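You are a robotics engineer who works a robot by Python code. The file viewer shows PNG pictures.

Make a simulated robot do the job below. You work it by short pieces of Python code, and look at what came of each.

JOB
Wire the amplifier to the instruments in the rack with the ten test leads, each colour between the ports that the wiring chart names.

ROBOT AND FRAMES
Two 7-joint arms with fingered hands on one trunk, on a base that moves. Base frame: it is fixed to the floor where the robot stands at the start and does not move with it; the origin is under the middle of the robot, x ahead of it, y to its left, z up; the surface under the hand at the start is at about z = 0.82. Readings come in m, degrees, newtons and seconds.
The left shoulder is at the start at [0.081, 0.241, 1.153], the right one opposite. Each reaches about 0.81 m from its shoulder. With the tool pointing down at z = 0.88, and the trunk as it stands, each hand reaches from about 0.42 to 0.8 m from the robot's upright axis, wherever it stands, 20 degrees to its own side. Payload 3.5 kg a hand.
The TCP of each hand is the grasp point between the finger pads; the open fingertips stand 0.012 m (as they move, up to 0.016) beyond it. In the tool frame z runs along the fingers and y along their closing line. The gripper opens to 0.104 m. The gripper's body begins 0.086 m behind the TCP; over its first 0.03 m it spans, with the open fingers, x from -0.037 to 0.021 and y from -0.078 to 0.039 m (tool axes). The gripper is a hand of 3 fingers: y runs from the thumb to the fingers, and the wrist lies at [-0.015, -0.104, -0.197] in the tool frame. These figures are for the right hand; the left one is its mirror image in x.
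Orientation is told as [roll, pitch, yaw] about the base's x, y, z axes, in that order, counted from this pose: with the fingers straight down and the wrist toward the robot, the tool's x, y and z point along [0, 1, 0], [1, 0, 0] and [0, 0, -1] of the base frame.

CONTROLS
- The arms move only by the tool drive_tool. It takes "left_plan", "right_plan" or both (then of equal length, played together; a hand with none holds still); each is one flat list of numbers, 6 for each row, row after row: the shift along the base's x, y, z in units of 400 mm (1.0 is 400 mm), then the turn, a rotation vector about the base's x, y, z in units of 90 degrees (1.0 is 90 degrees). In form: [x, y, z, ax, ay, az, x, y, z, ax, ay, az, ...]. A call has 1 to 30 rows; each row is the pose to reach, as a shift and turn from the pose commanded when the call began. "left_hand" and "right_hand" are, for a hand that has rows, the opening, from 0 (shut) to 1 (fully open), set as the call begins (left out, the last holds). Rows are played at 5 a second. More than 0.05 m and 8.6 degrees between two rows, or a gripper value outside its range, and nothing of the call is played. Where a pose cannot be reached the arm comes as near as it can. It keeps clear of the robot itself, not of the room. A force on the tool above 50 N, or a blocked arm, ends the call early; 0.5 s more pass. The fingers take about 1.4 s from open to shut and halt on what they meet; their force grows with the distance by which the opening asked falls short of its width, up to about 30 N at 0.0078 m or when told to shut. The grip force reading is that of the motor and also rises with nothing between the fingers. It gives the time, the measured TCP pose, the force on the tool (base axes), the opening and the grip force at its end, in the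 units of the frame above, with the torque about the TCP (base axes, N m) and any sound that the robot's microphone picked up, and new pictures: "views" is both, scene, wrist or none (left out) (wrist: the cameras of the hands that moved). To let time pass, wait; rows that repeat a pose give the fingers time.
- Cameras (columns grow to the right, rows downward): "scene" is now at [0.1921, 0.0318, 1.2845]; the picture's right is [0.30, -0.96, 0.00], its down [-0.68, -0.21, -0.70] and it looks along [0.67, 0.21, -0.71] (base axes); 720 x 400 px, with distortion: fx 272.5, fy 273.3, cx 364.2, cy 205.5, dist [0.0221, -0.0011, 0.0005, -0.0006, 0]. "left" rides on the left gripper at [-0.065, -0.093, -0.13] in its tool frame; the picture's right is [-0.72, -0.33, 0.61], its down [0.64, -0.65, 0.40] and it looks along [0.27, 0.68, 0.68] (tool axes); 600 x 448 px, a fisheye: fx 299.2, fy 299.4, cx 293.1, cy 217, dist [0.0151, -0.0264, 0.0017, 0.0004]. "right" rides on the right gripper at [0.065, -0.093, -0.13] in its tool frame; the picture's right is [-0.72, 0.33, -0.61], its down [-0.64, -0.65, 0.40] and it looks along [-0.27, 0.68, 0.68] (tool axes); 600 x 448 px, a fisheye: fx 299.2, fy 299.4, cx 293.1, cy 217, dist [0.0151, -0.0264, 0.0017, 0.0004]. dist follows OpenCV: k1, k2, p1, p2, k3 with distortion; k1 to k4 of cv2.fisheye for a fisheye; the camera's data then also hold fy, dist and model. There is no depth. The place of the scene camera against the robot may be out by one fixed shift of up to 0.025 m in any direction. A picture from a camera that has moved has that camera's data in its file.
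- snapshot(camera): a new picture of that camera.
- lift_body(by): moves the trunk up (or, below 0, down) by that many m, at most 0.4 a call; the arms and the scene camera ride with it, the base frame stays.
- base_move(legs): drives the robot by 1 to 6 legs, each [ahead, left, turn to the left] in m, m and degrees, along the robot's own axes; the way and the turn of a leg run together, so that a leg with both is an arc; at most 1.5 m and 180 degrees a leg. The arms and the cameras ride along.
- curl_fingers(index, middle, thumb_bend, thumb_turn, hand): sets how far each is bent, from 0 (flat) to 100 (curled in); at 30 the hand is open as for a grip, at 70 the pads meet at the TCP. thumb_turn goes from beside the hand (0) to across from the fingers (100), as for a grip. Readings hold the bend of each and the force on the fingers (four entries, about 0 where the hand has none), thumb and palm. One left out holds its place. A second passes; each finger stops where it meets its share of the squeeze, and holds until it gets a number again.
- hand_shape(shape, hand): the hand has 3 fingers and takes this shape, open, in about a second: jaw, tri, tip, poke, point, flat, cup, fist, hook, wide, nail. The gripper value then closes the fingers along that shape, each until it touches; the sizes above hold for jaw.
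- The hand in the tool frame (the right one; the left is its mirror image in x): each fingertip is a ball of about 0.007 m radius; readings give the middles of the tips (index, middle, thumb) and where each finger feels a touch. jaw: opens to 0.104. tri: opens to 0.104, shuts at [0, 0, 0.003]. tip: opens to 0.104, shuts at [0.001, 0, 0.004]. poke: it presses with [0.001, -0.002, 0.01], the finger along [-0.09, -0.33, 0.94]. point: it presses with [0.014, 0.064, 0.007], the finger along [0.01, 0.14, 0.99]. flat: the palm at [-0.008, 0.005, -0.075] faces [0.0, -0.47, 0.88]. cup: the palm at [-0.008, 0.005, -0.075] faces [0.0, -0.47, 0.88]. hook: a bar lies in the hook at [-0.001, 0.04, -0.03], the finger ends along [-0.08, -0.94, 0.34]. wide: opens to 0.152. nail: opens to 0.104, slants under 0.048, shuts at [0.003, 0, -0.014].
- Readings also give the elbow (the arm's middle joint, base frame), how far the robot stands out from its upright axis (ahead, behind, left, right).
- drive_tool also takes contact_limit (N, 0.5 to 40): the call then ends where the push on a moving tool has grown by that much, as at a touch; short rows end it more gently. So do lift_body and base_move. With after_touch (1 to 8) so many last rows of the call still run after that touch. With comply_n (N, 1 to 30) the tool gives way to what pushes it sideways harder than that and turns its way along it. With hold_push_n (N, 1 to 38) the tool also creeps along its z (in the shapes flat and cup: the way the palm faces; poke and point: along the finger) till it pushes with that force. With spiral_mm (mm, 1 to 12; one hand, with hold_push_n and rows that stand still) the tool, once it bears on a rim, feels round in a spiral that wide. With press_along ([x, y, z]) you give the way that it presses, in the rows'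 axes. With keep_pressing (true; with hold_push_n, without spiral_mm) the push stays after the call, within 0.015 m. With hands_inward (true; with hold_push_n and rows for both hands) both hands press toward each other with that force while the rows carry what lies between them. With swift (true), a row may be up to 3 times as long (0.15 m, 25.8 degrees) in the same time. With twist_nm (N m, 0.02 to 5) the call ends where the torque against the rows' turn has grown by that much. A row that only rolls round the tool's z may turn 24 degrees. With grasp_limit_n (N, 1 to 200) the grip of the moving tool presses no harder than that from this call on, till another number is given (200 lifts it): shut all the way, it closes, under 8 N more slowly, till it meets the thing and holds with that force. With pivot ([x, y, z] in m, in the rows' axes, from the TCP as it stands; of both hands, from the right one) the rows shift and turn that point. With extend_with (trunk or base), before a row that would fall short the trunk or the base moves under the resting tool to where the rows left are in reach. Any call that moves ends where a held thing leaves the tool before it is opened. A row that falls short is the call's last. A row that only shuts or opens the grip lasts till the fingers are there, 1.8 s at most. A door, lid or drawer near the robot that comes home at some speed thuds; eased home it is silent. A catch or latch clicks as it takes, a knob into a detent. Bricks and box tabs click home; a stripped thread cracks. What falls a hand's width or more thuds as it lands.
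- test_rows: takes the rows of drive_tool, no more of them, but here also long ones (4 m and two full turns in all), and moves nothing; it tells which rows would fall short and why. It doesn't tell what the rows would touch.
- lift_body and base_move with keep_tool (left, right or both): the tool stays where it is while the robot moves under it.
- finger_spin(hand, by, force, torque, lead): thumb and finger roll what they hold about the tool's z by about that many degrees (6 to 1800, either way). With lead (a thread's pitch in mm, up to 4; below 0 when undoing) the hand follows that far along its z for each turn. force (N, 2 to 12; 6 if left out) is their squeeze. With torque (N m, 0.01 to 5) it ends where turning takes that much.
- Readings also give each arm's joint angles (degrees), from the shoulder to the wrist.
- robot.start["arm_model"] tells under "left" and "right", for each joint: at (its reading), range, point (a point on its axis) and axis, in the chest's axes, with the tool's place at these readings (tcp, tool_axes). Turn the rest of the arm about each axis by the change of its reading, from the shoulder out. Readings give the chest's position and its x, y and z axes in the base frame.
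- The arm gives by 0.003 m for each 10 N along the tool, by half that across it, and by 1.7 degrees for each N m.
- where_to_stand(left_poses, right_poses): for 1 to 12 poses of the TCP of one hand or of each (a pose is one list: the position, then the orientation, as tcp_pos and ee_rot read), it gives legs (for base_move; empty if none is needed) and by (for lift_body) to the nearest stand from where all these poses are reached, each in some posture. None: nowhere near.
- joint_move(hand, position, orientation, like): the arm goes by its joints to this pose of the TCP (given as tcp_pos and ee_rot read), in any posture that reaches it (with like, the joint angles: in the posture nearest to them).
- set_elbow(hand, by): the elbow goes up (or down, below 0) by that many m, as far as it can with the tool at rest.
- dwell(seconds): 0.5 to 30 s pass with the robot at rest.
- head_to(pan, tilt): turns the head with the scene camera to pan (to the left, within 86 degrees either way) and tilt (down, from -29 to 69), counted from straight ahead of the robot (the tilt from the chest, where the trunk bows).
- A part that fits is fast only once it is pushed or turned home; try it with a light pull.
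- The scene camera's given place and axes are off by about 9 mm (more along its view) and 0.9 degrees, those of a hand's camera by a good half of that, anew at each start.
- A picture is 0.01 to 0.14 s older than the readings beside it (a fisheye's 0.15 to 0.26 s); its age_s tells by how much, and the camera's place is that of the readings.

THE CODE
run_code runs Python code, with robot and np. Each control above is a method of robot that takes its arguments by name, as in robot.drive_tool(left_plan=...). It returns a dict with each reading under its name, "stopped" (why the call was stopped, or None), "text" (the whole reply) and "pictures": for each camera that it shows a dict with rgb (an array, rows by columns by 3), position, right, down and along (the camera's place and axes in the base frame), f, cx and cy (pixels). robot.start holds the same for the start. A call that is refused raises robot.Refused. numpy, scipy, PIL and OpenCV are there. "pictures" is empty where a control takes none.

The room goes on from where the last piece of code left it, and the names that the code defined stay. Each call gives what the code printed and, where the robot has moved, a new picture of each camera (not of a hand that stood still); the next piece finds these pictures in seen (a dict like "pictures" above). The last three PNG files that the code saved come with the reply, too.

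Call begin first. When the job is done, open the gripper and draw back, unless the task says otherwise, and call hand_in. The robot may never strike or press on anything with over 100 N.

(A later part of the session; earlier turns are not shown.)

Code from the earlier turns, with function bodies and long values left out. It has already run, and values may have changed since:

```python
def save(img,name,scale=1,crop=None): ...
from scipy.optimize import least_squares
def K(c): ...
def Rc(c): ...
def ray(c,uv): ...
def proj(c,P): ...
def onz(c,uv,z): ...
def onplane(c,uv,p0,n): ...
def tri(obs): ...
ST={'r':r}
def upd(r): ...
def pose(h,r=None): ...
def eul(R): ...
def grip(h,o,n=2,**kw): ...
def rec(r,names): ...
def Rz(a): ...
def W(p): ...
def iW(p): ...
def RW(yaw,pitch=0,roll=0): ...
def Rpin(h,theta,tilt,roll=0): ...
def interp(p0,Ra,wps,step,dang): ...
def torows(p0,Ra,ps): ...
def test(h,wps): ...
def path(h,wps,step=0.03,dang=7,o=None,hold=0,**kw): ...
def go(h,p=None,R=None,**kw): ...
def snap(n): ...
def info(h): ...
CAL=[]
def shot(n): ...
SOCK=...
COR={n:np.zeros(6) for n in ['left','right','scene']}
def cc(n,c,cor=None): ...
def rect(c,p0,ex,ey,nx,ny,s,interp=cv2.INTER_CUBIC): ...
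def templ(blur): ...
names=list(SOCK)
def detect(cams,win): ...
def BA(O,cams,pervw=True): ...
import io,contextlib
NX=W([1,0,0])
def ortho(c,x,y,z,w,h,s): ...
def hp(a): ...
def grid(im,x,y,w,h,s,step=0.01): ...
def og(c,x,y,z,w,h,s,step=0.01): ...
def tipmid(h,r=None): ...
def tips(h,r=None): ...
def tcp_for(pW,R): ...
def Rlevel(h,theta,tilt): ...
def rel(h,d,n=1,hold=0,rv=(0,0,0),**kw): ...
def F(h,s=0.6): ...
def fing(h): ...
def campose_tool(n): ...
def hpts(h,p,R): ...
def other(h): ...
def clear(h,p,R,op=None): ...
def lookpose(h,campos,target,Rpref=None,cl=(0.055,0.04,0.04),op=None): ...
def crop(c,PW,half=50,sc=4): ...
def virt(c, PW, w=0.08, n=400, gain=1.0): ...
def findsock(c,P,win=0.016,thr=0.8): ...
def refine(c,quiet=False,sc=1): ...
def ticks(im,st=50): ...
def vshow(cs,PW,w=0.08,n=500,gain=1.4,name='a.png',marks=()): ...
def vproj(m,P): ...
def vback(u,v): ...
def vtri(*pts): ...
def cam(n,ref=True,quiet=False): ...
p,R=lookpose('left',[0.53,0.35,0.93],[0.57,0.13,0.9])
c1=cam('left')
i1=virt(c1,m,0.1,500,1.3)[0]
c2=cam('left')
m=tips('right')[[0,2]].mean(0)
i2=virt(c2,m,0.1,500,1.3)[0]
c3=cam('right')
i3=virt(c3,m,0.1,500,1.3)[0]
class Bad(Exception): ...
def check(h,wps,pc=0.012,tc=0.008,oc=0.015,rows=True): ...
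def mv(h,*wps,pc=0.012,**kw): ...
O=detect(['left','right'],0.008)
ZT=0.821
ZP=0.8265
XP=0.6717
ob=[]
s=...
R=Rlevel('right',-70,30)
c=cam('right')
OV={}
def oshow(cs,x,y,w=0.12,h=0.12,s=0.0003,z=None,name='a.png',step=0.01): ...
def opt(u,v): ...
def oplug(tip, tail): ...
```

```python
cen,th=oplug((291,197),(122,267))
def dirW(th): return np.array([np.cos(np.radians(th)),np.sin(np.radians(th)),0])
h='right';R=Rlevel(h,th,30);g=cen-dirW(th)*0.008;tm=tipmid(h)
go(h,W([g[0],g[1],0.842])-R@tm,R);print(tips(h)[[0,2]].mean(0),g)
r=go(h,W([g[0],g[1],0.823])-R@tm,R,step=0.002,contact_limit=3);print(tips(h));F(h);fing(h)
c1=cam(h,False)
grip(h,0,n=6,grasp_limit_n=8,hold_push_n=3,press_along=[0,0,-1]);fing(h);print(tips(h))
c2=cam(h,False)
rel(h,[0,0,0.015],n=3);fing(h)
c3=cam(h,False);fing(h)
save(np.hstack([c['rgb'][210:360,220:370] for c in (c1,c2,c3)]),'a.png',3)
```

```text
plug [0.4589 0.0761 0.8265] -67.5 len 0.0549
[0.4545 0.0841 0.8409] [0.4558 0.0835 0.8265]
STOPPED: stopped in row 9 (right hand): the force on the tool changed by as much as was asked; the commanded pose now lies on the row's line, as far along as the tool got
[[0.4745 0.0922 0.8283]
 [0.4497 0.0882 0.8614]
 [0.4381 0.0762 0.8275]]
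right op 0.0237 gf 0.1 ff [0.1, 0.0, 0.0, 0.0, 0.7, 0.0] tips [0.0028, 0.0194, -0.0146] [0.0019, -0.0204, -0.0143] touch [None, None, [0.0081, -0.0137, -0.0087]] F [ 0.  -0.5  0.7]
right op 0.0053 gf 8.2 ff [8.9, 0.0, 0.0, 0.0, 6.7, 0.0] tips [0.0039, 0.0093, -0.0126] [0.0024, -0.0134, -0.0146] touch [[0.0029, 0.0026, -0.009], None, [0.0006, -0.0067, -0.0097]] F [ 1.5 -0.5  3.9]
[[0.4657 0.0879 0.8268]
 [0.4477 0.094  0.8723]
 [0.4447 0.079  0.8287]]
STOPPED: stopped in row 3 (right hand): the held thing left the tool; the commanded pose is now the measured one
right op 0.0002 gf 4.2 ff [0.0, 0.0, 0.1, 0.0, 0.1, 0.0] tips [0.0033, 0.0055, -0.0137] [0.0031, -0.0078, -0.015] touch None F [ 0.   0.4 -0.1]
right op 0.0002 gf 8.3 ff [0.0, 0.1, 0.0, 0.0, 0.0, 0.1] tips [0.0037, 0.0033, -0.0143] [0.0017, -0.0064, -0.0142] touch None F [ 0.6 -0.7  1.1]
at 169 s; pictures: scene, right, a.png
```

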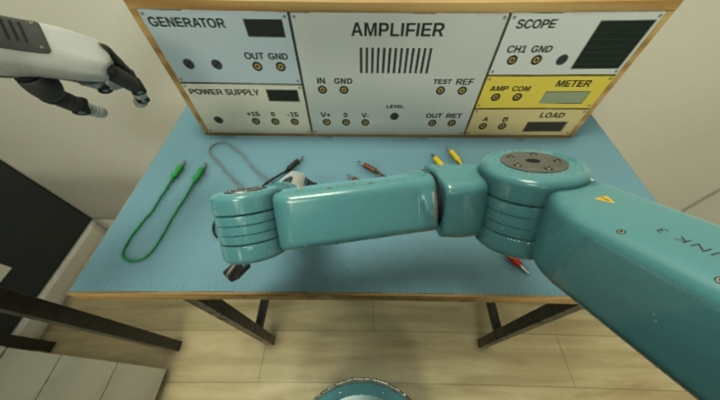

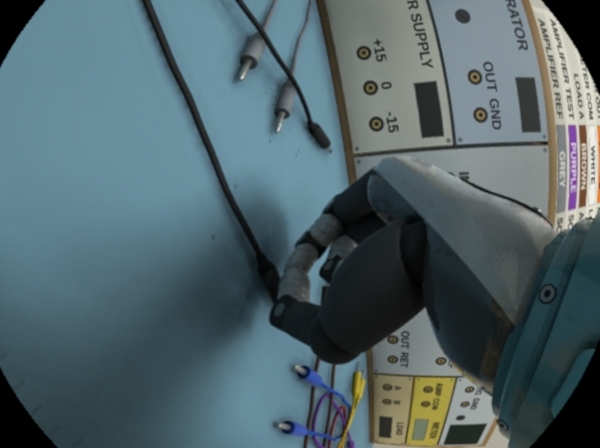

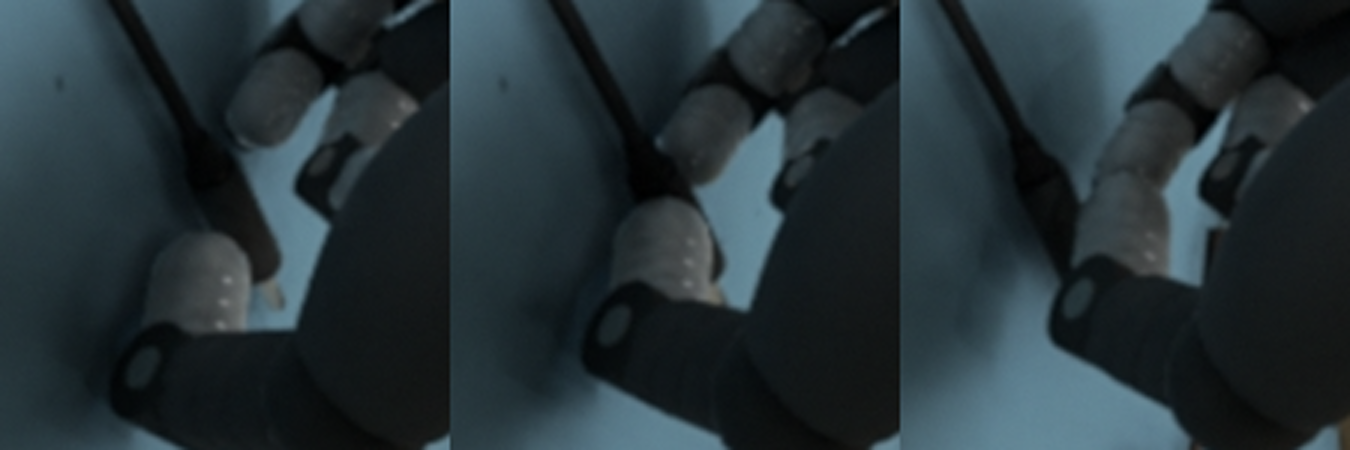

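```python
h='right'
grip(h,0.22);rel(h,[0,0,0.03],n=3)
upd(robot.hand_shape(shape='tip',hand=h));grip(h,0.15,grasp_limit_n=30)
for tilt in (0,25,40,50):
    R=Rlevel(h,-60,tilt);tm=tipmid(h)
    mv(h,(W([0.41,0.02,0.86])-R@tm,R));go(h,W([0.41,0.02,0.836])-R@tm,R)
    with contextlib.redirect_stdout(io.StringIO()): go(h,W([0.41,0.02,0.822])-R@tm,R,step=0.002,contact_limit=2.5)
    for i in range(3):
        f=F(h);r=ST['r'];t=np.array(r[h+'_fingertips']);to=r.get(h+'_touch') or [None]*3
        print(tilt,round(f[2],1),tips(h)[[0,2],2],r[h+'_finger forces'],[None if a is None else np.round((np.array(a)-b)*1000,1) for a,b in zip(to,t)])
        if i<2: rel(h,[0,0,-0.002])
    rel(h,[0,0,0.02],n=2)
```

```text
0 -0.2 [0.8291 0.8302] [0.0, 0.0, 0.0, 0.0, 0.5, 0.0] [None, None, array([ 5.1, -3.9,  8.7])]
0 2.9 [0.8284 0.8286] [1.5, 0.0, 0.1, 0.0, 1.2, 0.1] [array([4. , 2. , 7.2]), None, array([ 3.5, -3.2,  8. ])]
0 5.3 [0.8296 0.8309] [2.2, 0.0, 0.0, 0.0, 3.9, 0.0] [array([2.4, 1.9, 9. ]), None, array([ 3.8, -2.8, 10.5])]
25 0.7 [0.8312 0.8307] [0.0, 0.0, 0.1, 0.0, 0.3, 0.0] [None, None, array([ 4.5, -3.6,  9. ])]
25 4.2 [0.8303 0.8298] [0.1, 0.0, 0.1, 0.0, 3.4, 0.1] [None, None, array([ 4.2, -2.5,  8.9])]
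25 7.8 [0.8304 0.8299] [0.0, 0.1, 0.0, 0.0, 7.6, 0.1] [None, None, array([ 2.6, -2.8,  8.4])]
40 0.7 [0.829  0.8292] [0.1, 0.0, 0.1, 0.1, 0.0, 0.1] [None, None, None]
40 3.9 [0.8279 0.8296] [0.0, 0.0, 0.0, 0.0, 2.9, 0.0] [None, None, array([ 3.5, -1.9,  9.5])]
40 6.5 [0.8275 0.8293] [2.1, 0.1, 0.0, 0.0, 5.2, 0.1] [array([2.7, 0.9, 8.1]), None, array([ 2.5, -2.9,  9.8])]
50 0.8 [0.8285 0.8284] [0.8, 0.0, 0.1, 0.0, 0.9, 0.0] [array([2.3, 2.9, 8.7]), None, array([ 2.3, -3.3,  7.6])]
50 6.1 [0.827  0.8277] [3.6, 0.0, 0.0, 0.0, 2.7, 0.1] [array([2.6, 2.9, 9.1]), None, array([ 3.1, -3.6,  8. ])]
50 10.7 [0.8275 0.8277] [5.7, 0.0, 0.1, 0.0, 4.8, 0.0] [array([3.8, 2.4, 9.4]), None, array([ 2.3, -2.9,  8.8])]
at 204 s; pictures: scene, right
```

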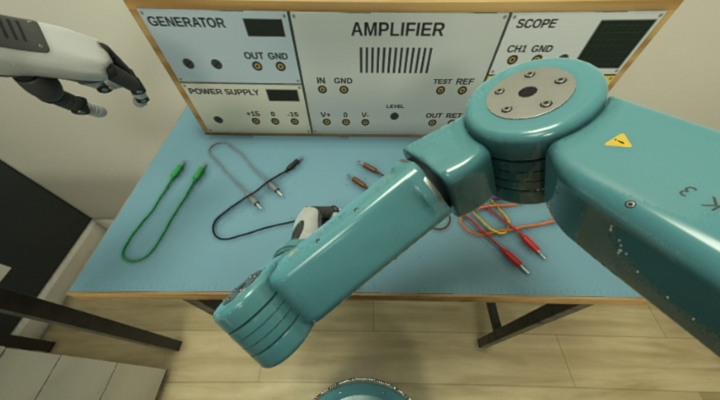

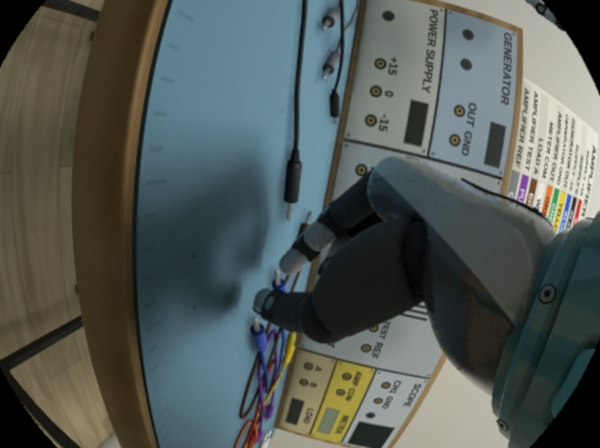

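```python
ZT=0.820;ZP=0.8255
h='right';grip(h,0.22)
R=Rlevel(h,-67,51)
mv(h,(W([0.445,0.06,0.87])-R@tipmid(h),R),(W([0.459,0.076,0.865])-R@tipmid(h),R));info(h)
c=cam(h);oshow([c],0.46,0.075)
```

```text
right W [0.4598 0.0789 0.8678] eul [-50.7  -0.4  24.7] F [-0.2  0.5 -0.4] op 0.0217 gf 0.1 q [85.1, -19.9, -106.6, 80.3, 28.7, -112.4, 58.3]
refine 10 [ 1.  -0.6  0.5] rms 0.07
at 206 s; pictures: scene, right, a.png
```

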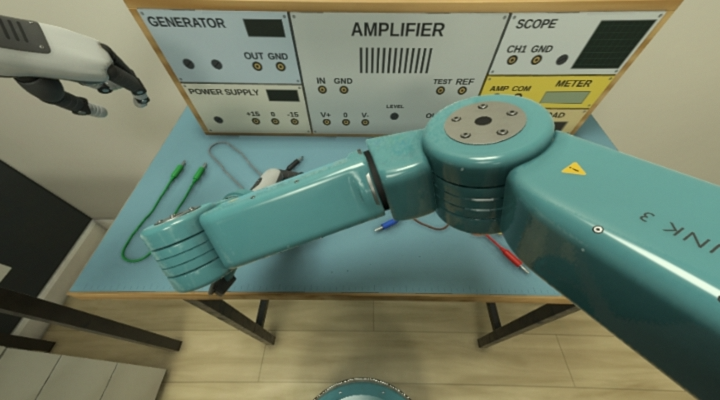

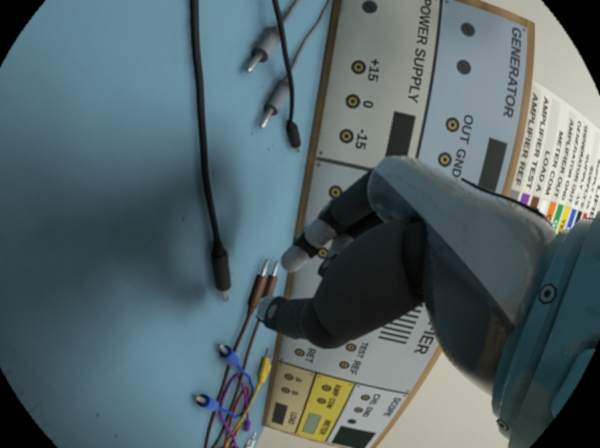

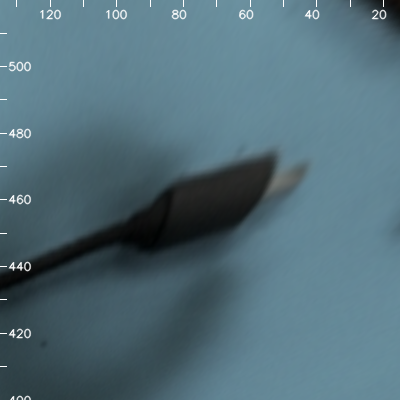

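```python
def quiet(f,*a,**k):
    with contextlib.redirect_stdout(io.StringIO()): return f(*a,**k)
def pinchinfo(h):
    r=ST['r'];t=np.array(r[h+'_fingertips']);to=r.get(h+'_touch') or [None]*3;p,R=pose(h)
    o=[None if to[i] is None else np.round(iW(R@(np.array(to[i])-t[i]))*1000,1) for i in (0,2)]
    print('t',r['t'],'op',r[h+'_opening'],'gf',r[h+'_finger_force'],'gap',round(1000*np.linalg.norm(t[0]-t[2]),1),'z',tips(h)[[0,2],2],'touch',o,'F',np.round(iW(r[h+'_force']),1))
g=np.array([0.459,0.0755,ZP])-dirW(-68)*0.003;R=Rlevel(h,-68,51);tm=tipmid(h)
go(h,W([g[0],g[1],0.838])-R@tm,R)
quiet(go,h,W([g[0],g[1],0.822])-R@tm,R,step=0.002,contact_limit=2.5);pinchinfo(h)
grip(h,0,n=5,grasp_limit_n=6,hold_push_n=4,press_along=[0,0,-1]);pinchinfo(h)
rel(h,[0,0,0.007],n=3);pinchinfo(h);ims=[]
for i in range(5):
    upd(robot.dwell(seconds=6));pinchinfo(h);ims.append(snap(h)['rgb'][230:330,230:330])
save(np.hstack(ims),'a.png',3)
```

```text
t 208.6 op 0.022 gf 0.0 gap 37.5 z [0.8285 0.8284] touch [None, array([ 0. , -6.4, -8.3])] F [-0.2  0.2 -0.2]
t 210.5 op 0.0072 gf 6.0 gap 20.5 z [0.8271 0.829 ] touch [array([-1.8, -2.7, -3.1]), array([ 5.5,  0.9, -1.8])] F [1.7 0.1 2.5]
t 211.6 op 0.0043 gf 3.5 gap 18.7 z [0.8307 0.8328] touch [array([-4.5, -0.9, -2.5]), array([ 5.6,  2. , -3.5])] F [ 1.3 -0.4 -1.8]
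t 217.6 op 0.0042 gf 4.7 gap 12.8 z [0.8326 0.8342] touch [array([-3.7, -0.9, -4.8]), array([ 3.2,  1.3, -4.8])] F [ 0.6 -0.3  2.3]
t 223.6 op 0.0027 gf 5.7 gap 9.5 z [0.8347 0.837 ] touch [array([-3.7, -0.6, -2.7]), array([ 2.9, -0.4, -4.7])] F [ 1.3 -0.9  4.1]
t 229.6 op 0.0027 gf 5.5 gap 9.5 z [0.8347 0.837 ] touch [array([-3.7, -1.1, -3.1]), array([ 2.1, -0.6, -4.7])] F [0.3 0.2 3.5]
t 235.6 op 0.0027 gf 5.4 gap 9.5 z [0.8347 0.837 ] touch [array([-3.6, -1.4, -2.1]), array([ 2.3, -0.3, -5. ])] F [ 0.7 -0.5  3.1]
t 241.6 op 0.0027 gf 5.6 gap 9.5 z [0.8347 0.837 ] touch [array([-4.1, -1.1, -2.8]), array([ 2.4, -0.3, -4.9])] F [1.  0.2 3.1]
at 242 s; pictures: scene, right, a.png
```

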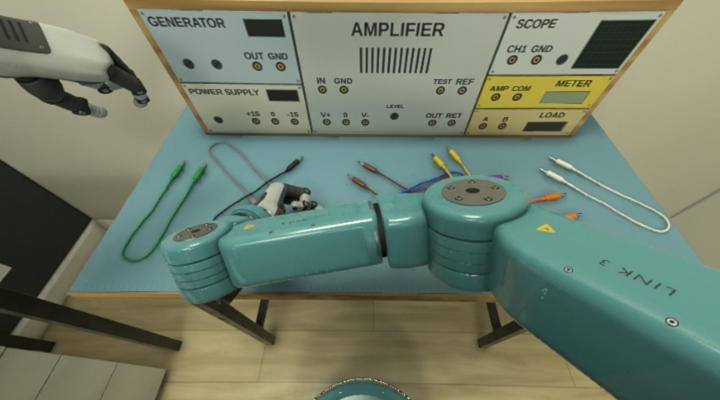

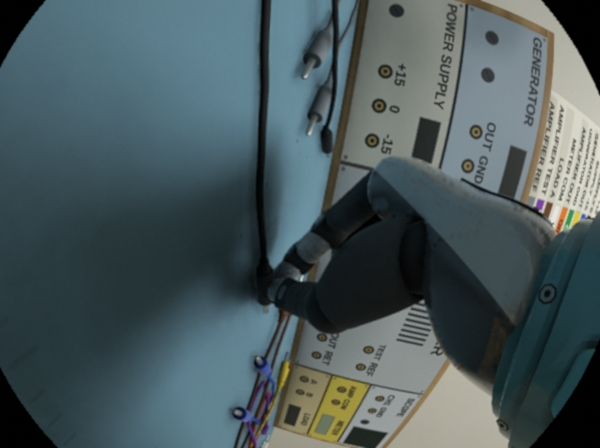

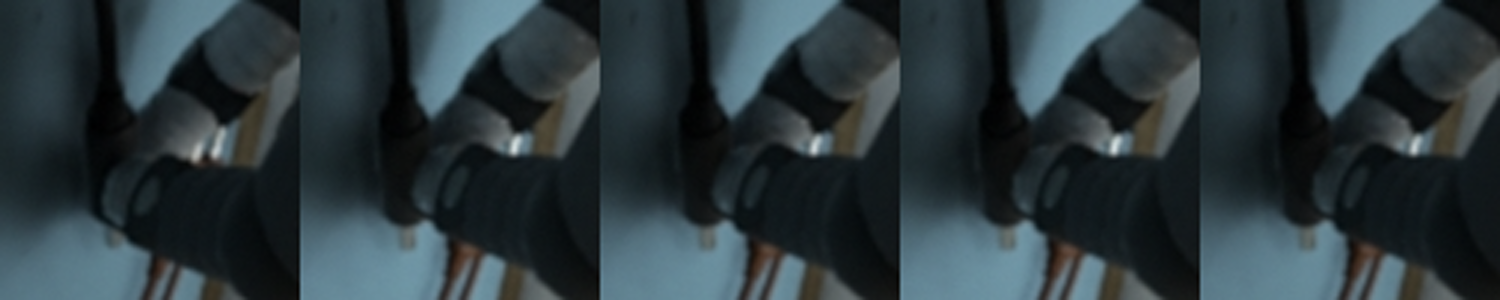

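```python
h='right';grip(h,0.25);rel(h,[0,0,0.035],n=3)
upd(robot.hand_shape(shape='nail',hand=h));grip(h,0.22)
R=Rlevel(h,-68,15)
mv(h,(W([0.456,0.083,0.87])-R@tipmid(h),R));info(h)
c=cam(h);oshow([c],0.46,0.075)
```

```text
right W [0.4598 0.0783 0.8581] eul [-14.9  -1.9  22.1] F [-0.1 -0.6 -0.3] op 0.0234 gf 0.0 q [72.8, 1.1, -84.5, 101.2, 22.0, -100.0, 64.0]
refine 9 [0.4 0.3 0.4] rms 0.06
at 250 s; pictures: scene, right, a.png
```

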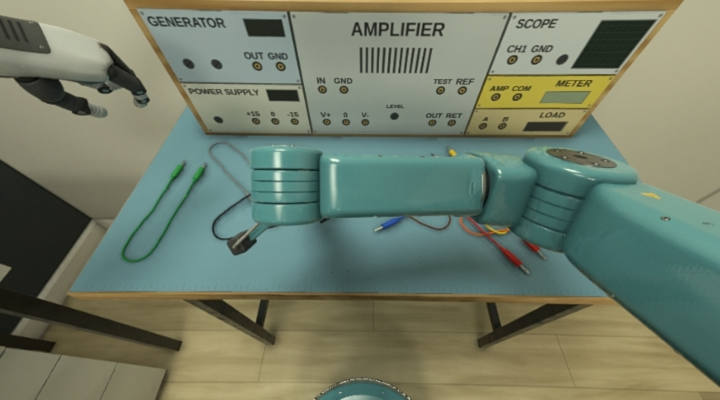

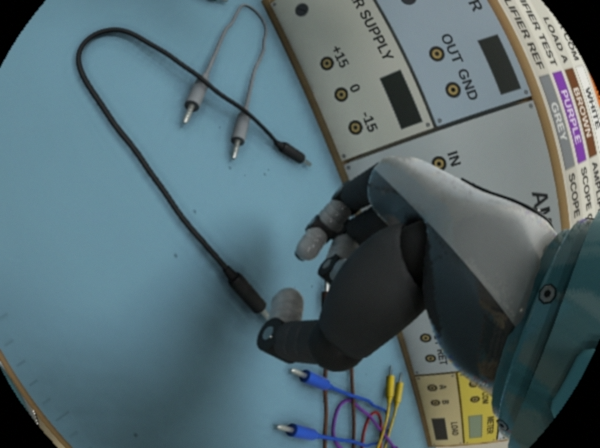

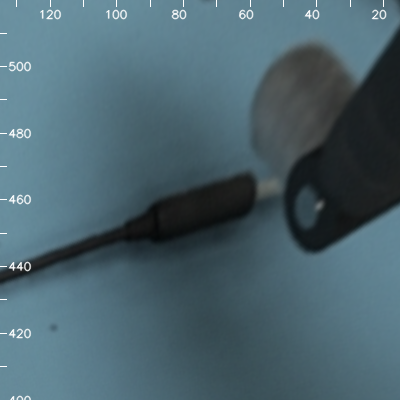

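```python
def NM(h): return np.array([0.003*(1 if h=='right' else -1),-0.001,-0.0145])
g=np.array([0.4577,0.0735,ZP])-dirW(-73)*0.005;R=Rpin(h,-73,15,1.5);tm=NM(h)
go(h,W([g[0],g[1],0.838])-R@tm,R)
quiet(go,h,W([g[0],g[1],0.821])-R@tm,R,step=0.002,contact_limit=2.5);pinchinfo(h)
grip(h,0.22,n=3,hold_push_n=3,press_along=[0,0,-1]);pinchinfo(h)
grip(h,0,n=6,grasp_limit_n=6,hold_push_n=3,press_along=[0,0,-1]);pinchinfo(h);ims=[snap(h)['rgb'][230:330,230:330]]
rel(h,[0,0,0.009],n=3);pinchinfo(h)
for i in range(4):
    upd(robot.dwell(seconds=4));pinchinfo(h);ims.append(snap(h)['rgb'][230:330,230:330])
fing(h)
save(np.hstack(ims),'a.png',3)
```

```text
t 252.5 op 0.0237 gf 0.0 gap 38.3 z [0.8286 0.8295] touch [array([-4.7,  1.3, -7.1]), None] F [ 0.3  0.3 -0.1]
t 253.4 op 0.0236 gf 0.0 gap 39.5 z [0.8288 0.8294] touch [array([-6.1, -0.4, -8. ]), None] F [ 0.1 -0.6  3.7]
t 255.3 op 0.0064 gf 5.8 gap 21.4 z [0.8288 0.8288] touch [array([-2.8, -1.6, -4.6]), array([ 5.1,  2.6, -1.8])] F [ 1.3 -1.4  3.4]
t 256.2 op 0.0064 gf 3.1 gap 21.6 z [0.8351 0.8364] touch [array([-4.9, -2.9, -1.9]), array([ 6. ,  1.1, -2.6])] F [-0.6  0.4  0.4]
t 260.2 op 0.0064 gf 2.5 gap 22.2 z [0.835  0.8358] touch [array([-4.4, -2.1, -2.2]), array([ 6.4,  1.5, -2.6])] F [-0.6  0.1  0. ]
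t 264.2 op 0.0064 gf 2.8 gap 22.2 z [0.835  0.8358] touch [array([-4.4, -1.5, -2.4]), array([ 6.2,  1.9, -2.7])] F [-0.6  0.5  0.8]
t 268.2 op 0.0064 gf 3.0 gap 22.2 z [0.835  0.8358] touch [array([-4.2, -2.4, -2.5]), array([ 6. ,  1.5, -1.9])] F [-0.7 -0.6 -0.2]
t 272.2 op 0.0064 gf 3.1 gap 22.2 z [0.835  0.8358] touch [array([-4.9, -2.4, -2.7]), array([ 5.9,  1.8, -1.7])] F [-0.3  0.2  1.2]
right op 0.0064 gf 3.1 ff [2.0, 0.0, 0.0, 0.1, 2.0, 0.0] tips [0.0044, 0.0088, -0.0144] [0.0027, -0.0133, -0.0154] touch [[0.0043, 0.0034, -0.0117], None, [0.0031, -0.0072, -0.0136]] F [-0.3  0.2  1.2]
at 272 s; pictures: scene, right, a.png
```

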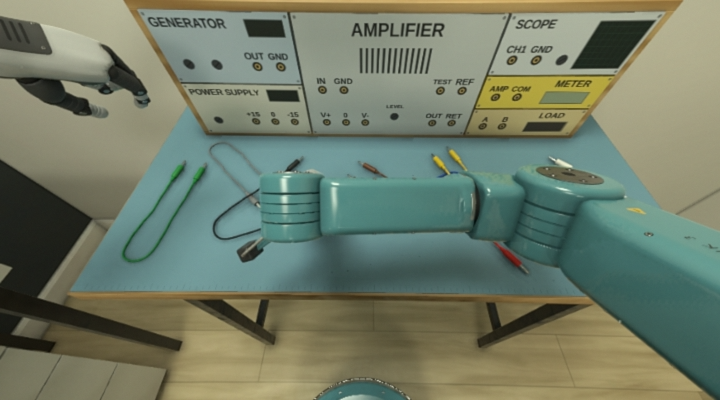

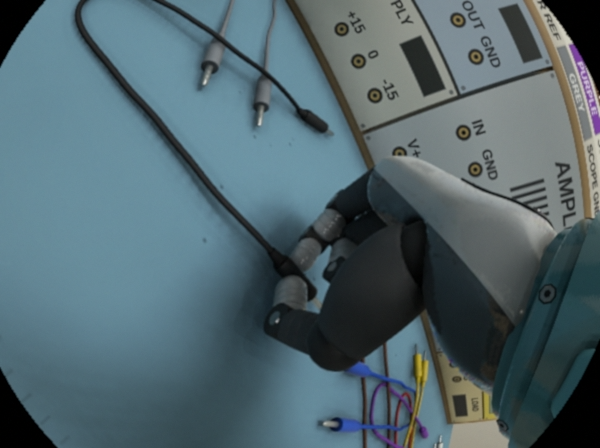

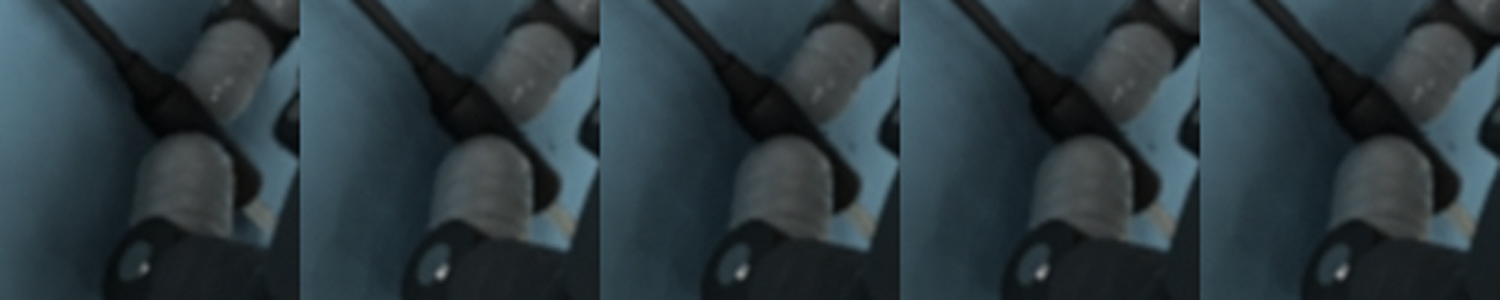

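```python
grip(h,0,n=4,grasp_limit_n=12);pinchinfo(h)
upd(robot.dwell(seconds=3));pinchinfo(h)
R=Rpin(h,0,15,1.5)
mv(h,(W([0.48,0.08,0.85])-Rpin(h,-60,15)@NM(h),Rpin(h,-60,15)),(W([0.55,0.07,0.855])-R@NM(h),R),step=0.015,dang=5);pinchinfo(h);info(h)
p,Rl=lookpose('left',[0.53,0.29,0.92],[0.56,0.07,0.855])
mv('left',(p,Rl));c1=cam('left');c2=cam('right');pinchinfo(h)
vshow([c1,c2],[0.555,0.07,0.855],0.09)
```

```text
t 273.1 op 0.0055 gf 5.5 gap 19.9 z [0.8351 0.8358] touch [array([-3.5, -4.3, -3.1]), array([ 4.3,  1. , -1.8])] F [-0.3  0.   0.1]
t 276.1 op 0.0055 gf 5.8 gap 20.1 z [0.8351 0.8354] touch [array([-3.8, -2.9, -1.9]), array([ 5.8,  1.4, -2.8])] F [-0.5 -0.9 -0.4]
t 279.8 op 0.005 gf 5.8 gap 20.2 z [0.8567 0.8573] touch [array([ 0.3, -5.7, -1.8]), array([ 3.1,  6. , -3.4])] F [0.1 0.4 0.2]
right W [0.5556 0.0738 0.8436] eul [-15.1  -1.5  89.4] F [0.1 0.4 0.2] op 0.005 gf 5.8 q [82.0, 14.0, -85.7, 77.1, 78.9, -45.4, -32.2]
look left tcp [0.5732 0.1482 0.9951] [  88.  -12. -135.] clear [0.0685 0.0597 0.0385] (480, 130)
refine 7 [0.1 0.2 0.9] rms 0.04
refine 2 [ 0.2 -0.5  0.6] rms 0.06
t 284.1 op 0.005 gf 5.5 gap 20.2 z [0.8566 0.8572] touch [array([ 0.2, -5.5, -3. ]), array([ 2.4,  5.8, -3.6])] F [-0.2 -0.5 -0.6]
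at 284 s; pictures: scene, right, left, a.png
```

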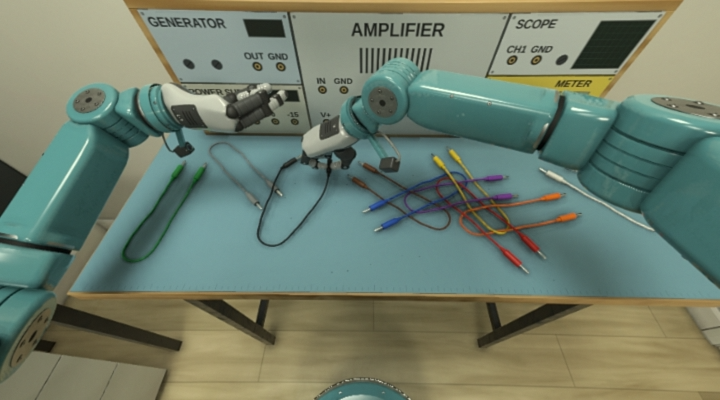

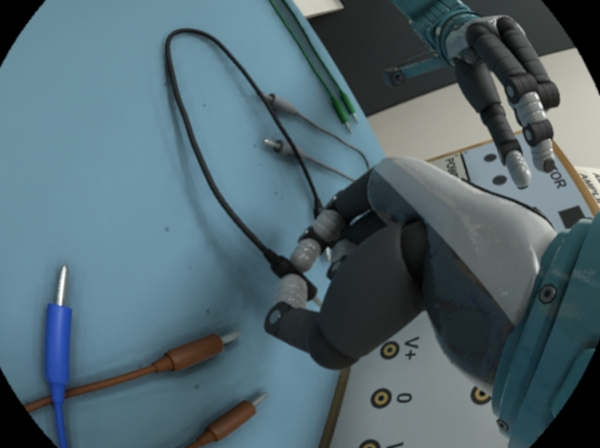

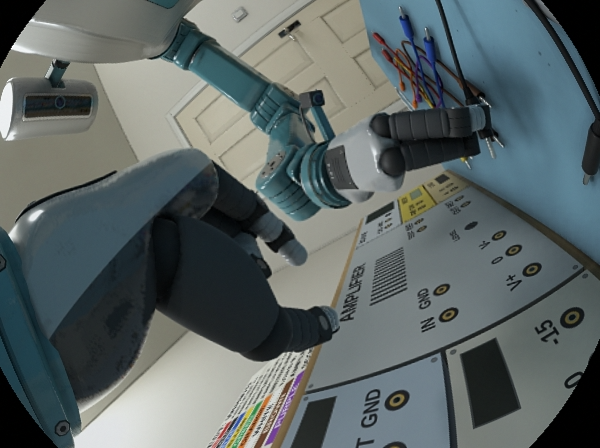

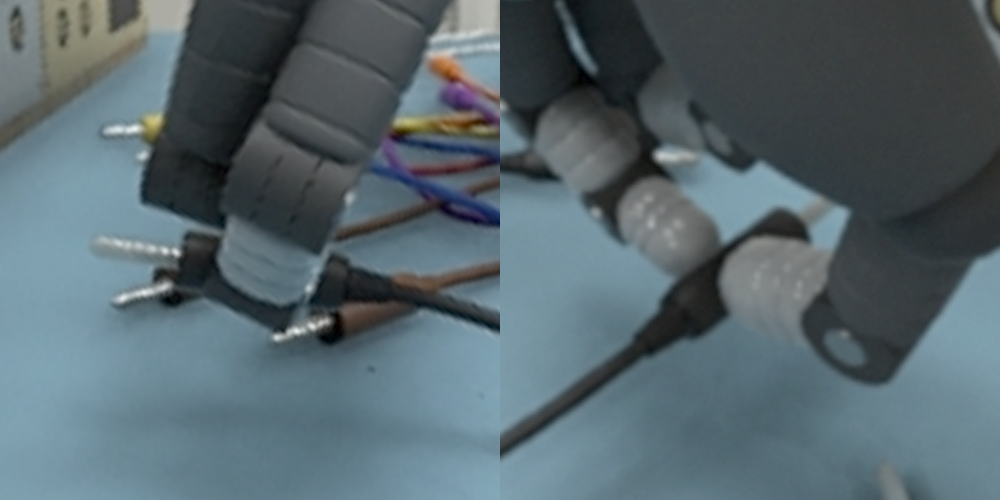

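```python
NY=W([0,1,0])
p,R=pose('right');pn=iW(p+R@NM('right'));print('pinch',pn,'wrist',iW(p+R@np.array([-0.015,-0.104,-0.197])))
for nm,uv in dict(tip=(92,243),front=(183,257),rear=(340,282),tail=(392,290)).items():
    c,u=vback(*uv);print(nm,iW(onplane(c,u,W(pn),NY)))
vtri((392,290),(642,345));vtri((92,243),(838,200))
c,u=vback(140,203);print('knuckle',iW(onplane(c,u,W(pn+[0,0.03,0]),NY)))
print('wrist',iW(onplane(c1,(297,220),W([0,-0.03,0]),NY)),'flange',iW(onplane(c1,(335,209),W([0,0.0,0]),NY)))
cs=cc(*CAL[2][:2]);print('rack top',iW(onplane(cs,(400,118),W([XP,0,0]),NX)),iW(onplane(cs,(400,126),W([XP,0,0]),NX)),'chart',iW(onplane(cs,(436,111),W([XP+0.02,0,0]),NX)))
upd(robot.curl_fingers(middle=100,hand='right'));pinchinfo(h);c3=cam('left');fing(h);print(ST['r']['right_fingertips'])
vshow([c1,c3],[0.555,0.07,0.87],0.09)
save(c1['rgb'][60:260,230:520],'b.png',3)
```

```text
pinch [0.5488 0.0725 0.8567] wrist [ 0.5181 -0.0352  1.0348]
tip [0.5833 0.0725 0.8561]
front [0.5667 0.0725 0.854 ]
rear [0.5385 0.0725 0.8502]
tail [0.5293 0.0725 0.8491]
tri [0.5293 0.0707 0.8485] [array([-0., -0.]), array([0., 0.])]
tri [0.5827 0.0705 0.8541] [array([ 0.8, -2.2]), array([2.6, 1. ])]
knuckle [0.5684 0.1025 0.8715]
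wrist [ 0.5572 -0.03    1.0525] flange [ 0.5648 -0.      0.9987]
rack top [ 0.6717 -0.0582  1.0847] [ 0.6717 -0.0595  1.0699] chart [ 0.6917 -0.1246  1.0892]
t 284.9 op 0.0045 gf 4.7 gap 20.2 z [0.8566 0.8572] touch [array([-0.1, -4.9, -2.6]), array([ 3. ,  5.5, -3.6])] F [-0.5  0.3 -0.3]
refine 7 [-0.   0.1  0.7] rms 0.04
right op 0.0045 gf 4.0 ff [4.3, 0.0, 0.1, 0.0, 4.4, 0.0] tips [0.0038, 0.0081, -0.0144] [0.0039, -0.0121, -0.0156] touch [[0.0041, 0.0032, -0.0121], None, [0.0016, -0.0055, -0.0113]] F [ 0.8 -0.8  0.3]
[[0.0038, 0.0081, -0.0144], [-0.0099, -0.0068, -0.0567], [0.0039, -0.0121, -0.0156]]
at 285 s; pictures: scene, a.png, b.png
```

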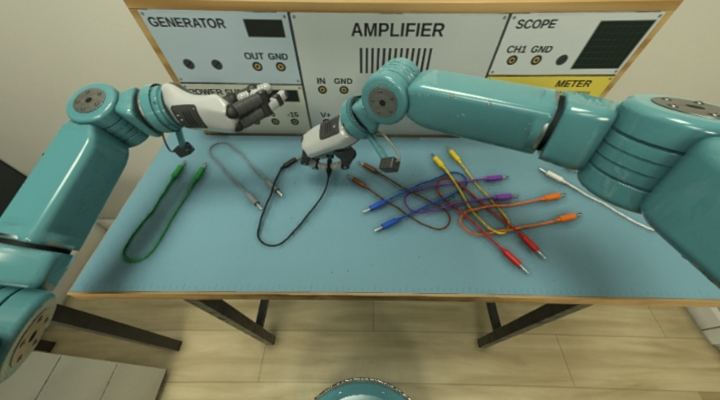

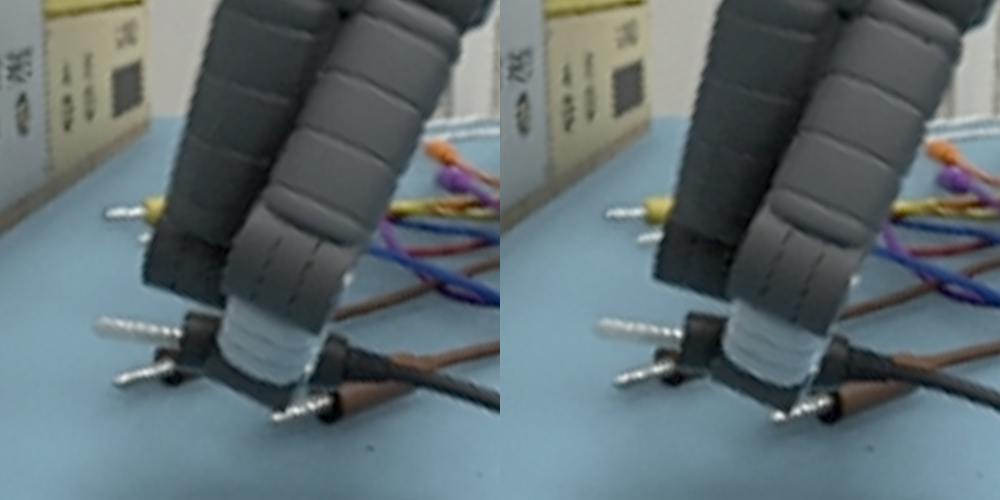

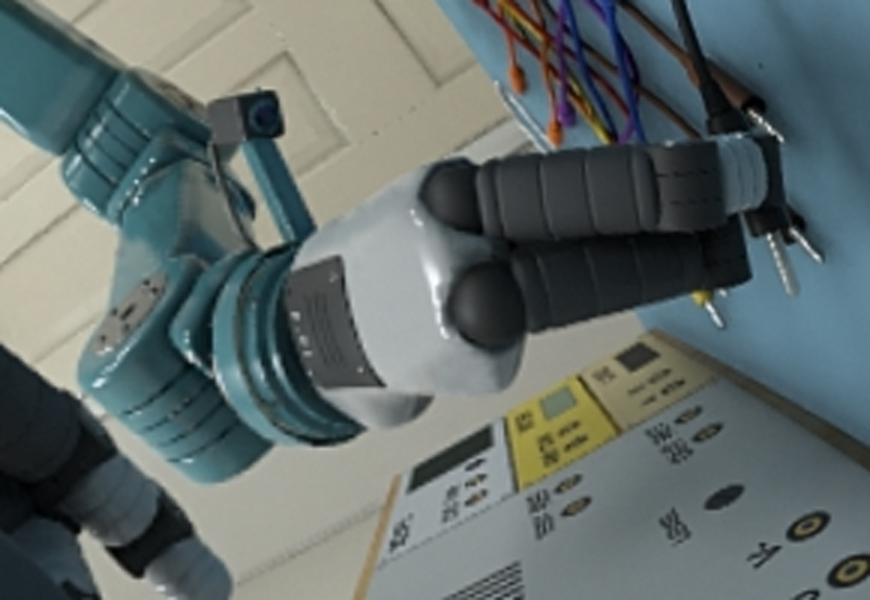

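```python
def sk(k): return iW(SOCK[k])
tip=np.array([0.5833,0.0706,0.8556]);S=sk('a0')
d=S-[0.008,0,0]-tip
rel(h,[0.03,d[1],d[2]],n=4);rel(h,[d[0]-0.03,0,0],n=6,contact_limit=3);info(h);pinchinfo(h)
p,Rl=lookpose('left',[0.57,0.25,0.93],S-[0.02,0,0],cl=(0.04,0.04,0.04))
mv('left',(p,Rl));c1=cam('left');c2=cam('right');pinchinfo(h)
vshow([c1,c2],S-[0.028,0,0.003],0.08,600,marks=[S])
```

```text
right W [0.6367 0.046  0.8516] eul [-15.1  -1.5  90. ] F [ 0.5  0.5 -0.7] op 0.0045 gf 4.1 q [82.5, 6.0, -77.0, 48.9, 93.1, -51.8, -60.4]
t 289.0 op 0.0045 gf 4.1 gap 20.2 z [0.8647 0.8653] touch [array([ 1.9, -5.1, -2.9]), array([ 3.2,  5.5, -3.7])] F [ 0.5  0.5 -0.7]
look left tcp [0.6104 0.1077 1.0056] [  98.    3. -127.] clear [0.0329 0.0717 0.0258] (480, 130)
refine 5 [ 0.7 -0.   0.8] rms 0.03
refine 2 [ 0.2 -0.4 -0.1] rms 0.04
t 291.3 op 0.0045 gf 4.6 gap 20.2 z [0.8644 0.865 ] touch [array([ 2.3, -4.6, -3.7]), array([ 2.7,  6.9, -4.4])] F [ 0.3 -0.6  0.4]
at 291 s; pictures: scene, right, left, a.png
```

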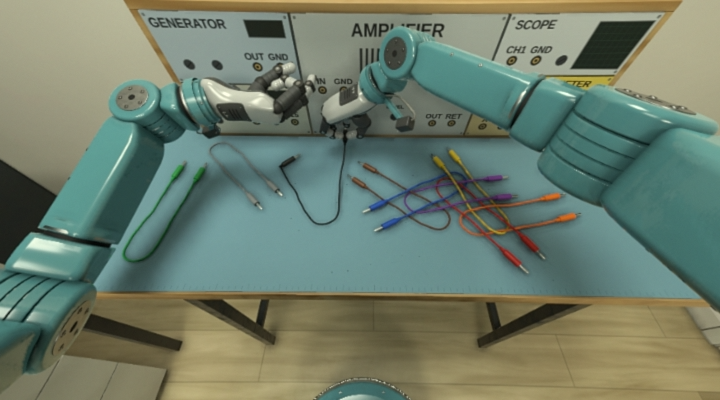

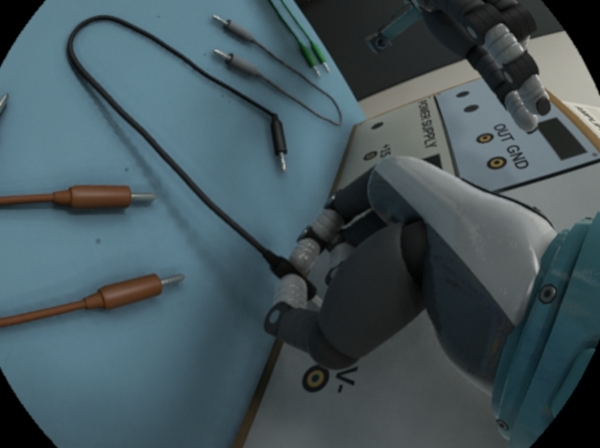

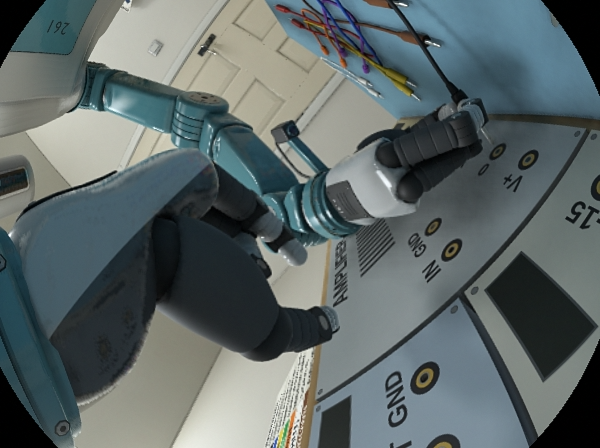

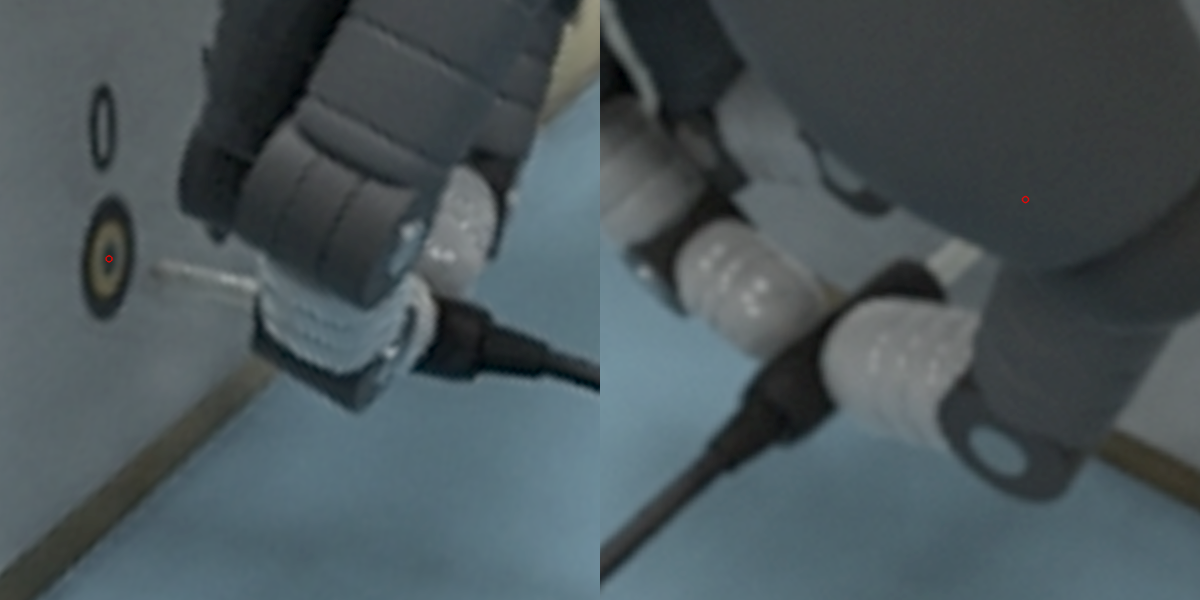

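```python
ST_,SF,SR,SE=0.0315,0.015,-0.015,-0.023
def fitplug(picks,init,pr=None):
    # picks: (u,v,s or None) in the vshow mosaic ; init: tip position
    obs=[(vback(u,v),s) for u,v,s in picks]
    def ax(x): return np.array([np.cos(x[3])*np.cos(x[4]),np.sin(x[3])*np.cos(x[4]),np.sin(x[4])])
    def f(x):
        t=W(x[:3]);d=W(ax(x));res=[]
        for (c,uv),s in obs:
            e=ray(c,uv);o=c['position']
            if s is None:
                n=np.cross(e,d);res.append((t-o)@n/np.linalg.norm(n)*1000)
            else:
                q=t+d*(s-ST_)-o;q=q-(q@e)*e; a=d-(d@e)*e;a/=np.linalg.norm(a)
                res+=[q@a*1000*0.4,q@np.cross(e,a)*1000]
        return np.r_[res,x[3]*0.5,x[4]*0.2,(x[:3]-init)*20]
    s=least_squares(f,np.r_[init,0,0],x_scale=[1e-3]*3+[0.03]*2);x=s.x
    print('tip',x[:3],'yaw',round(np.degrees(x[3]),1),'pitch',round(np.degrees(x[4]),1),'res',np.round(s.fun[:-5],1))
    return x[:3],ax(x)
tip,ax=fitplug([(143,275,ST_),(548,360,SE),(716,459,SE),(965,252,None),(915,283,SF)],S-[0.008,0,0])
print(S-tip)
```

```text
tip [0.6646 0.0442 0.8617] yaw 1.5 pitch 6.3 res [-0.5 -0.   0.2 -0.1  0.3 -0.1 -0.6  0.   0.6]
[ 0.007  -0.001   0.0017]
at 291 s; pictures: none, as the robot has not moved
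```

```python
rel(h,[0.004,-0.001,0.0015],n=2);f0=F(h);p0_=iW(pose(h)[0]);print(f0)
def MF(h,s=0.5):
    r=upd(robot.dwell(seconds=s));return iW(r[h+'_mean force'])
for i in range(7):
    rel(h,[0.002,0,0.0003 if i>1 else 0],contact_limit=6);f=MF(h);print(i,np.round((iW(pose(h)[0])-p0_)*1000,1),np.round(f,1),ST['r'][h+'_opening'],ST['r'][h+'_finger_force'],ST['r'].get('sound'))
    if f[0]<-5:break
c1=cam('left');c2=cam('right')
vshow([c1,c2],S-[0.02,0,0.003],0.08,500,marks=[S])
```

```text
[-0.7012 -0.1685 -0.2   ]
0 [2.  0.6 0.5] [-0.4 -0.1 -0.1] 0.0045 4.3 None
1 [ 3.4  0.  -0.4] [-0.  -0.2 -0.1] 0.0045 5.1 None
2 [ 6.6  0.6 -0.2] [ 0.   0.2 -0.2] 0.0047 4.2 None
3 [8.7 0.2 0.6] [-2.5 -0.4 -0.4] 0.0047 5.1 None
4 [9.  1.7 1.1] [-3.6 -0.3 -0.5] 0.0047 5.0 None
5 [10.7 -0.6  0.5] [-4.4  0.3 -0.2] 0.005 6.2 None
6 [11.6  0.5  2. ] [-4.   0.3 -0.2] 0.005 6.1 None
refine 3 [ 0.7 -0.2  0.7] rms 0.02
refine 3 [ 1.5 -0.8  1. ] rms 0.03
at 301 s; pictures: scene, right, a.png
```

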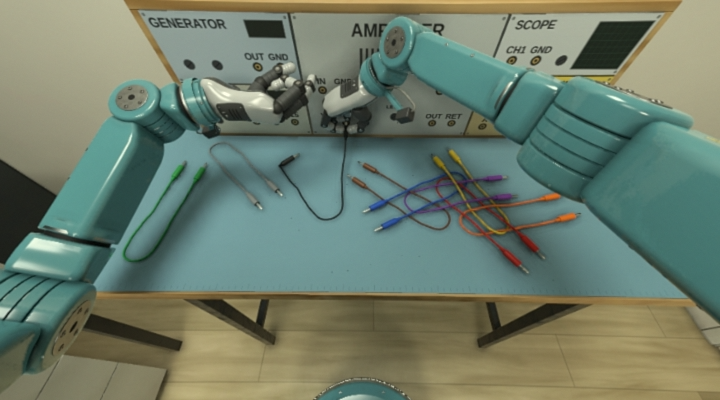

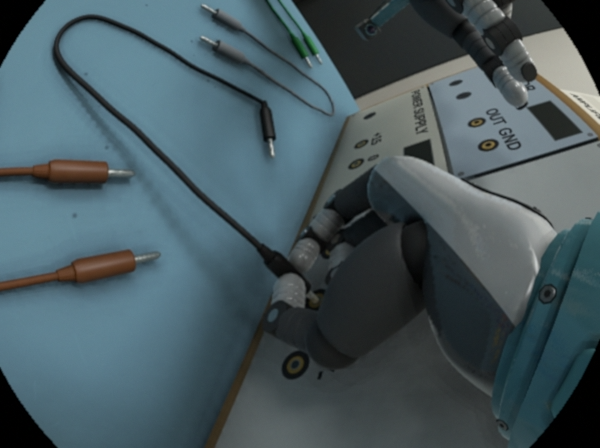

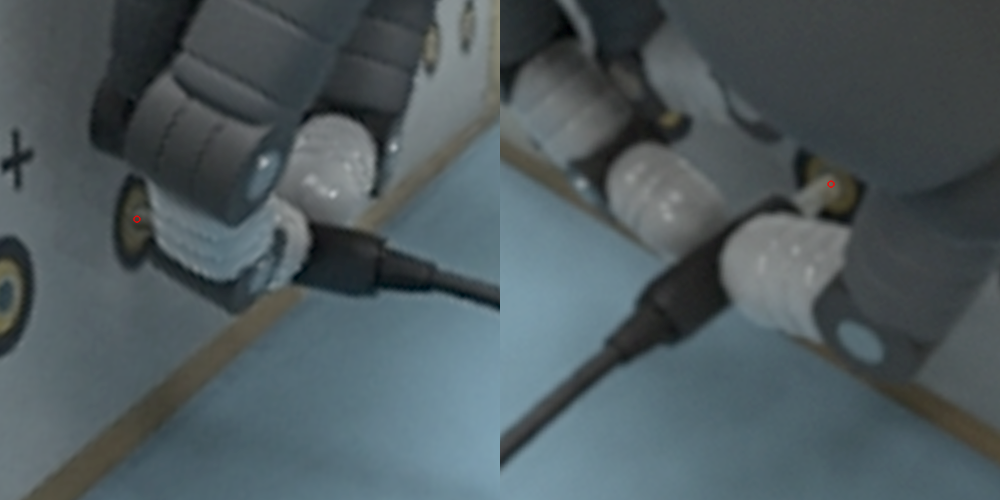

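```python
tip,ax=fitplug([(432,277,SE),(378,266,SR),(612,352,SE),(812,197,None)],S+[0.003,0,0])
grip(h,0,n=5,grasp_limit_n=30);pinchinfo(h)
upd(robot.dwell(seconds=1));pinchinfo(h);fing(h)
print(iW(pose(h)[0]+pose(h)[1]@NM(h)))
```

```text
tip [0.6763 0.0431 0.8642] yaw 1.2 pitch 5.4 res [ 0.1 -0.  -0.2 -0.   0.1 -0.  -0. ]
t 302.3 op 0.0031 gf 29.5 gap 20.3 z [0.8665 0.867 ] touch [array([ 4.5, -5.7, -4.1]), array([ 4.4,  6.6, -6. ])] F [-2.7  0.5 -0.2]
t 303.3 op 0.0025 gf 29.5 gap 20.3 z [0.8666 0.8671] touch [array([ 4.2, -5.1, -5. ]), array([ 4.6,  6.3, -5.7])] F [-3.7 -0.   0.4]
right op 0.0025 gf 29.5 ff [24.4, 0.1, 0.0, 0.0, 23.7, 0.0] tips [0.0038, 0.0081, -0.0144] [0.0037, -0.0122, -0.0154] touch [[0.001, 0.0029, -0.0086], None, [0.0008, -0.0061, -0.0085]] F [-3.7 -0.   0.4]
[0.6456 0.0438 0.8667]
at 303 s; pictures: scene
```

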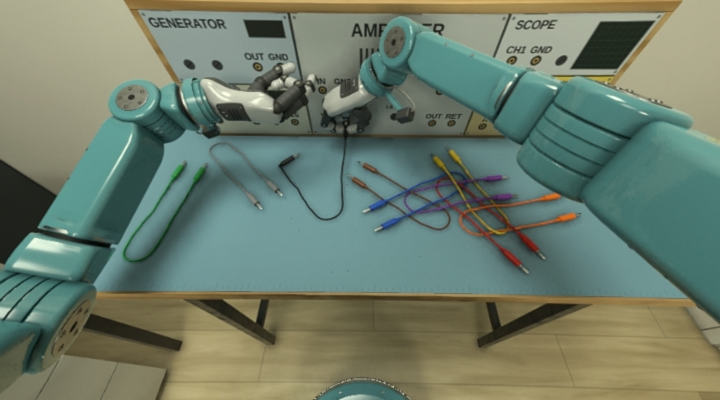

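```python
p0_=iW(pose(h)[0])
for i in range(4):
    rel(h,[0.0015,0,0.0003],contact_limit=10);f=MF(h);print(i,np.round((iW(pose(h)[0])-p0_)*1000,1),np.round(f,1),ST['r'][h+'_opening'],ST['r'][h+'_finger_force'],ST['r'][h+'_finger forces'],ST['r'][h+'_ft_torque'])
    if f[0]<-14:break
c1=cam('left');c2=cam('right');pinchinfo(h)
vshow([c1,c2],S-[0.02,0,0.003],0.08,500,marks=[S])
```

```text
0 [2.7 0.5 1. ] [-5.8  1.3 -1.3] 0.0026 30.0 [25.3, 0.0, 0.0, 0.1, 24.4, 0.0] [0.01, -0.01, 0.03]
1 [4.6 1.2 0.3] [-4.9  1.2 -1.7] 0.0024 30.2 [25.5, 0.0, 0.0, 0.0, 24.4, 0.0] [-0.01, -0.02, 0.02]
2 [ 5.1  0.3 -0.1] [-6.1  1.4 -0.6] 0.0025 30.0 [25.5, 0.0, 0.0, 0.1, 24.3, 0.0] [0.03, -0.03, 0.02]
3 [6.2 0.7 1.8] [-9.2  0.4 -0.7] 0.0025 29.5 [26.4, 0.1, 0.1, 0.1, 25.3, 0.0] [0.15, -0.3, -0.15]
refine 3 [ 0.7 -1.  -0.3] rms 0.03
refine 3 [ 0.8 -0.1 -0.3] rms 0.03
t 308.9 op 0.0025 gf 29.8 gap 19.0 z [0.8684 0.8675] touch [array([ 4.5, -5.3, -4.5]), array([ 3. ,  4.9, -4.5])] F [-9.7  0.2 -0.6]
at 309 s; pictures: scene, right, a.png
```

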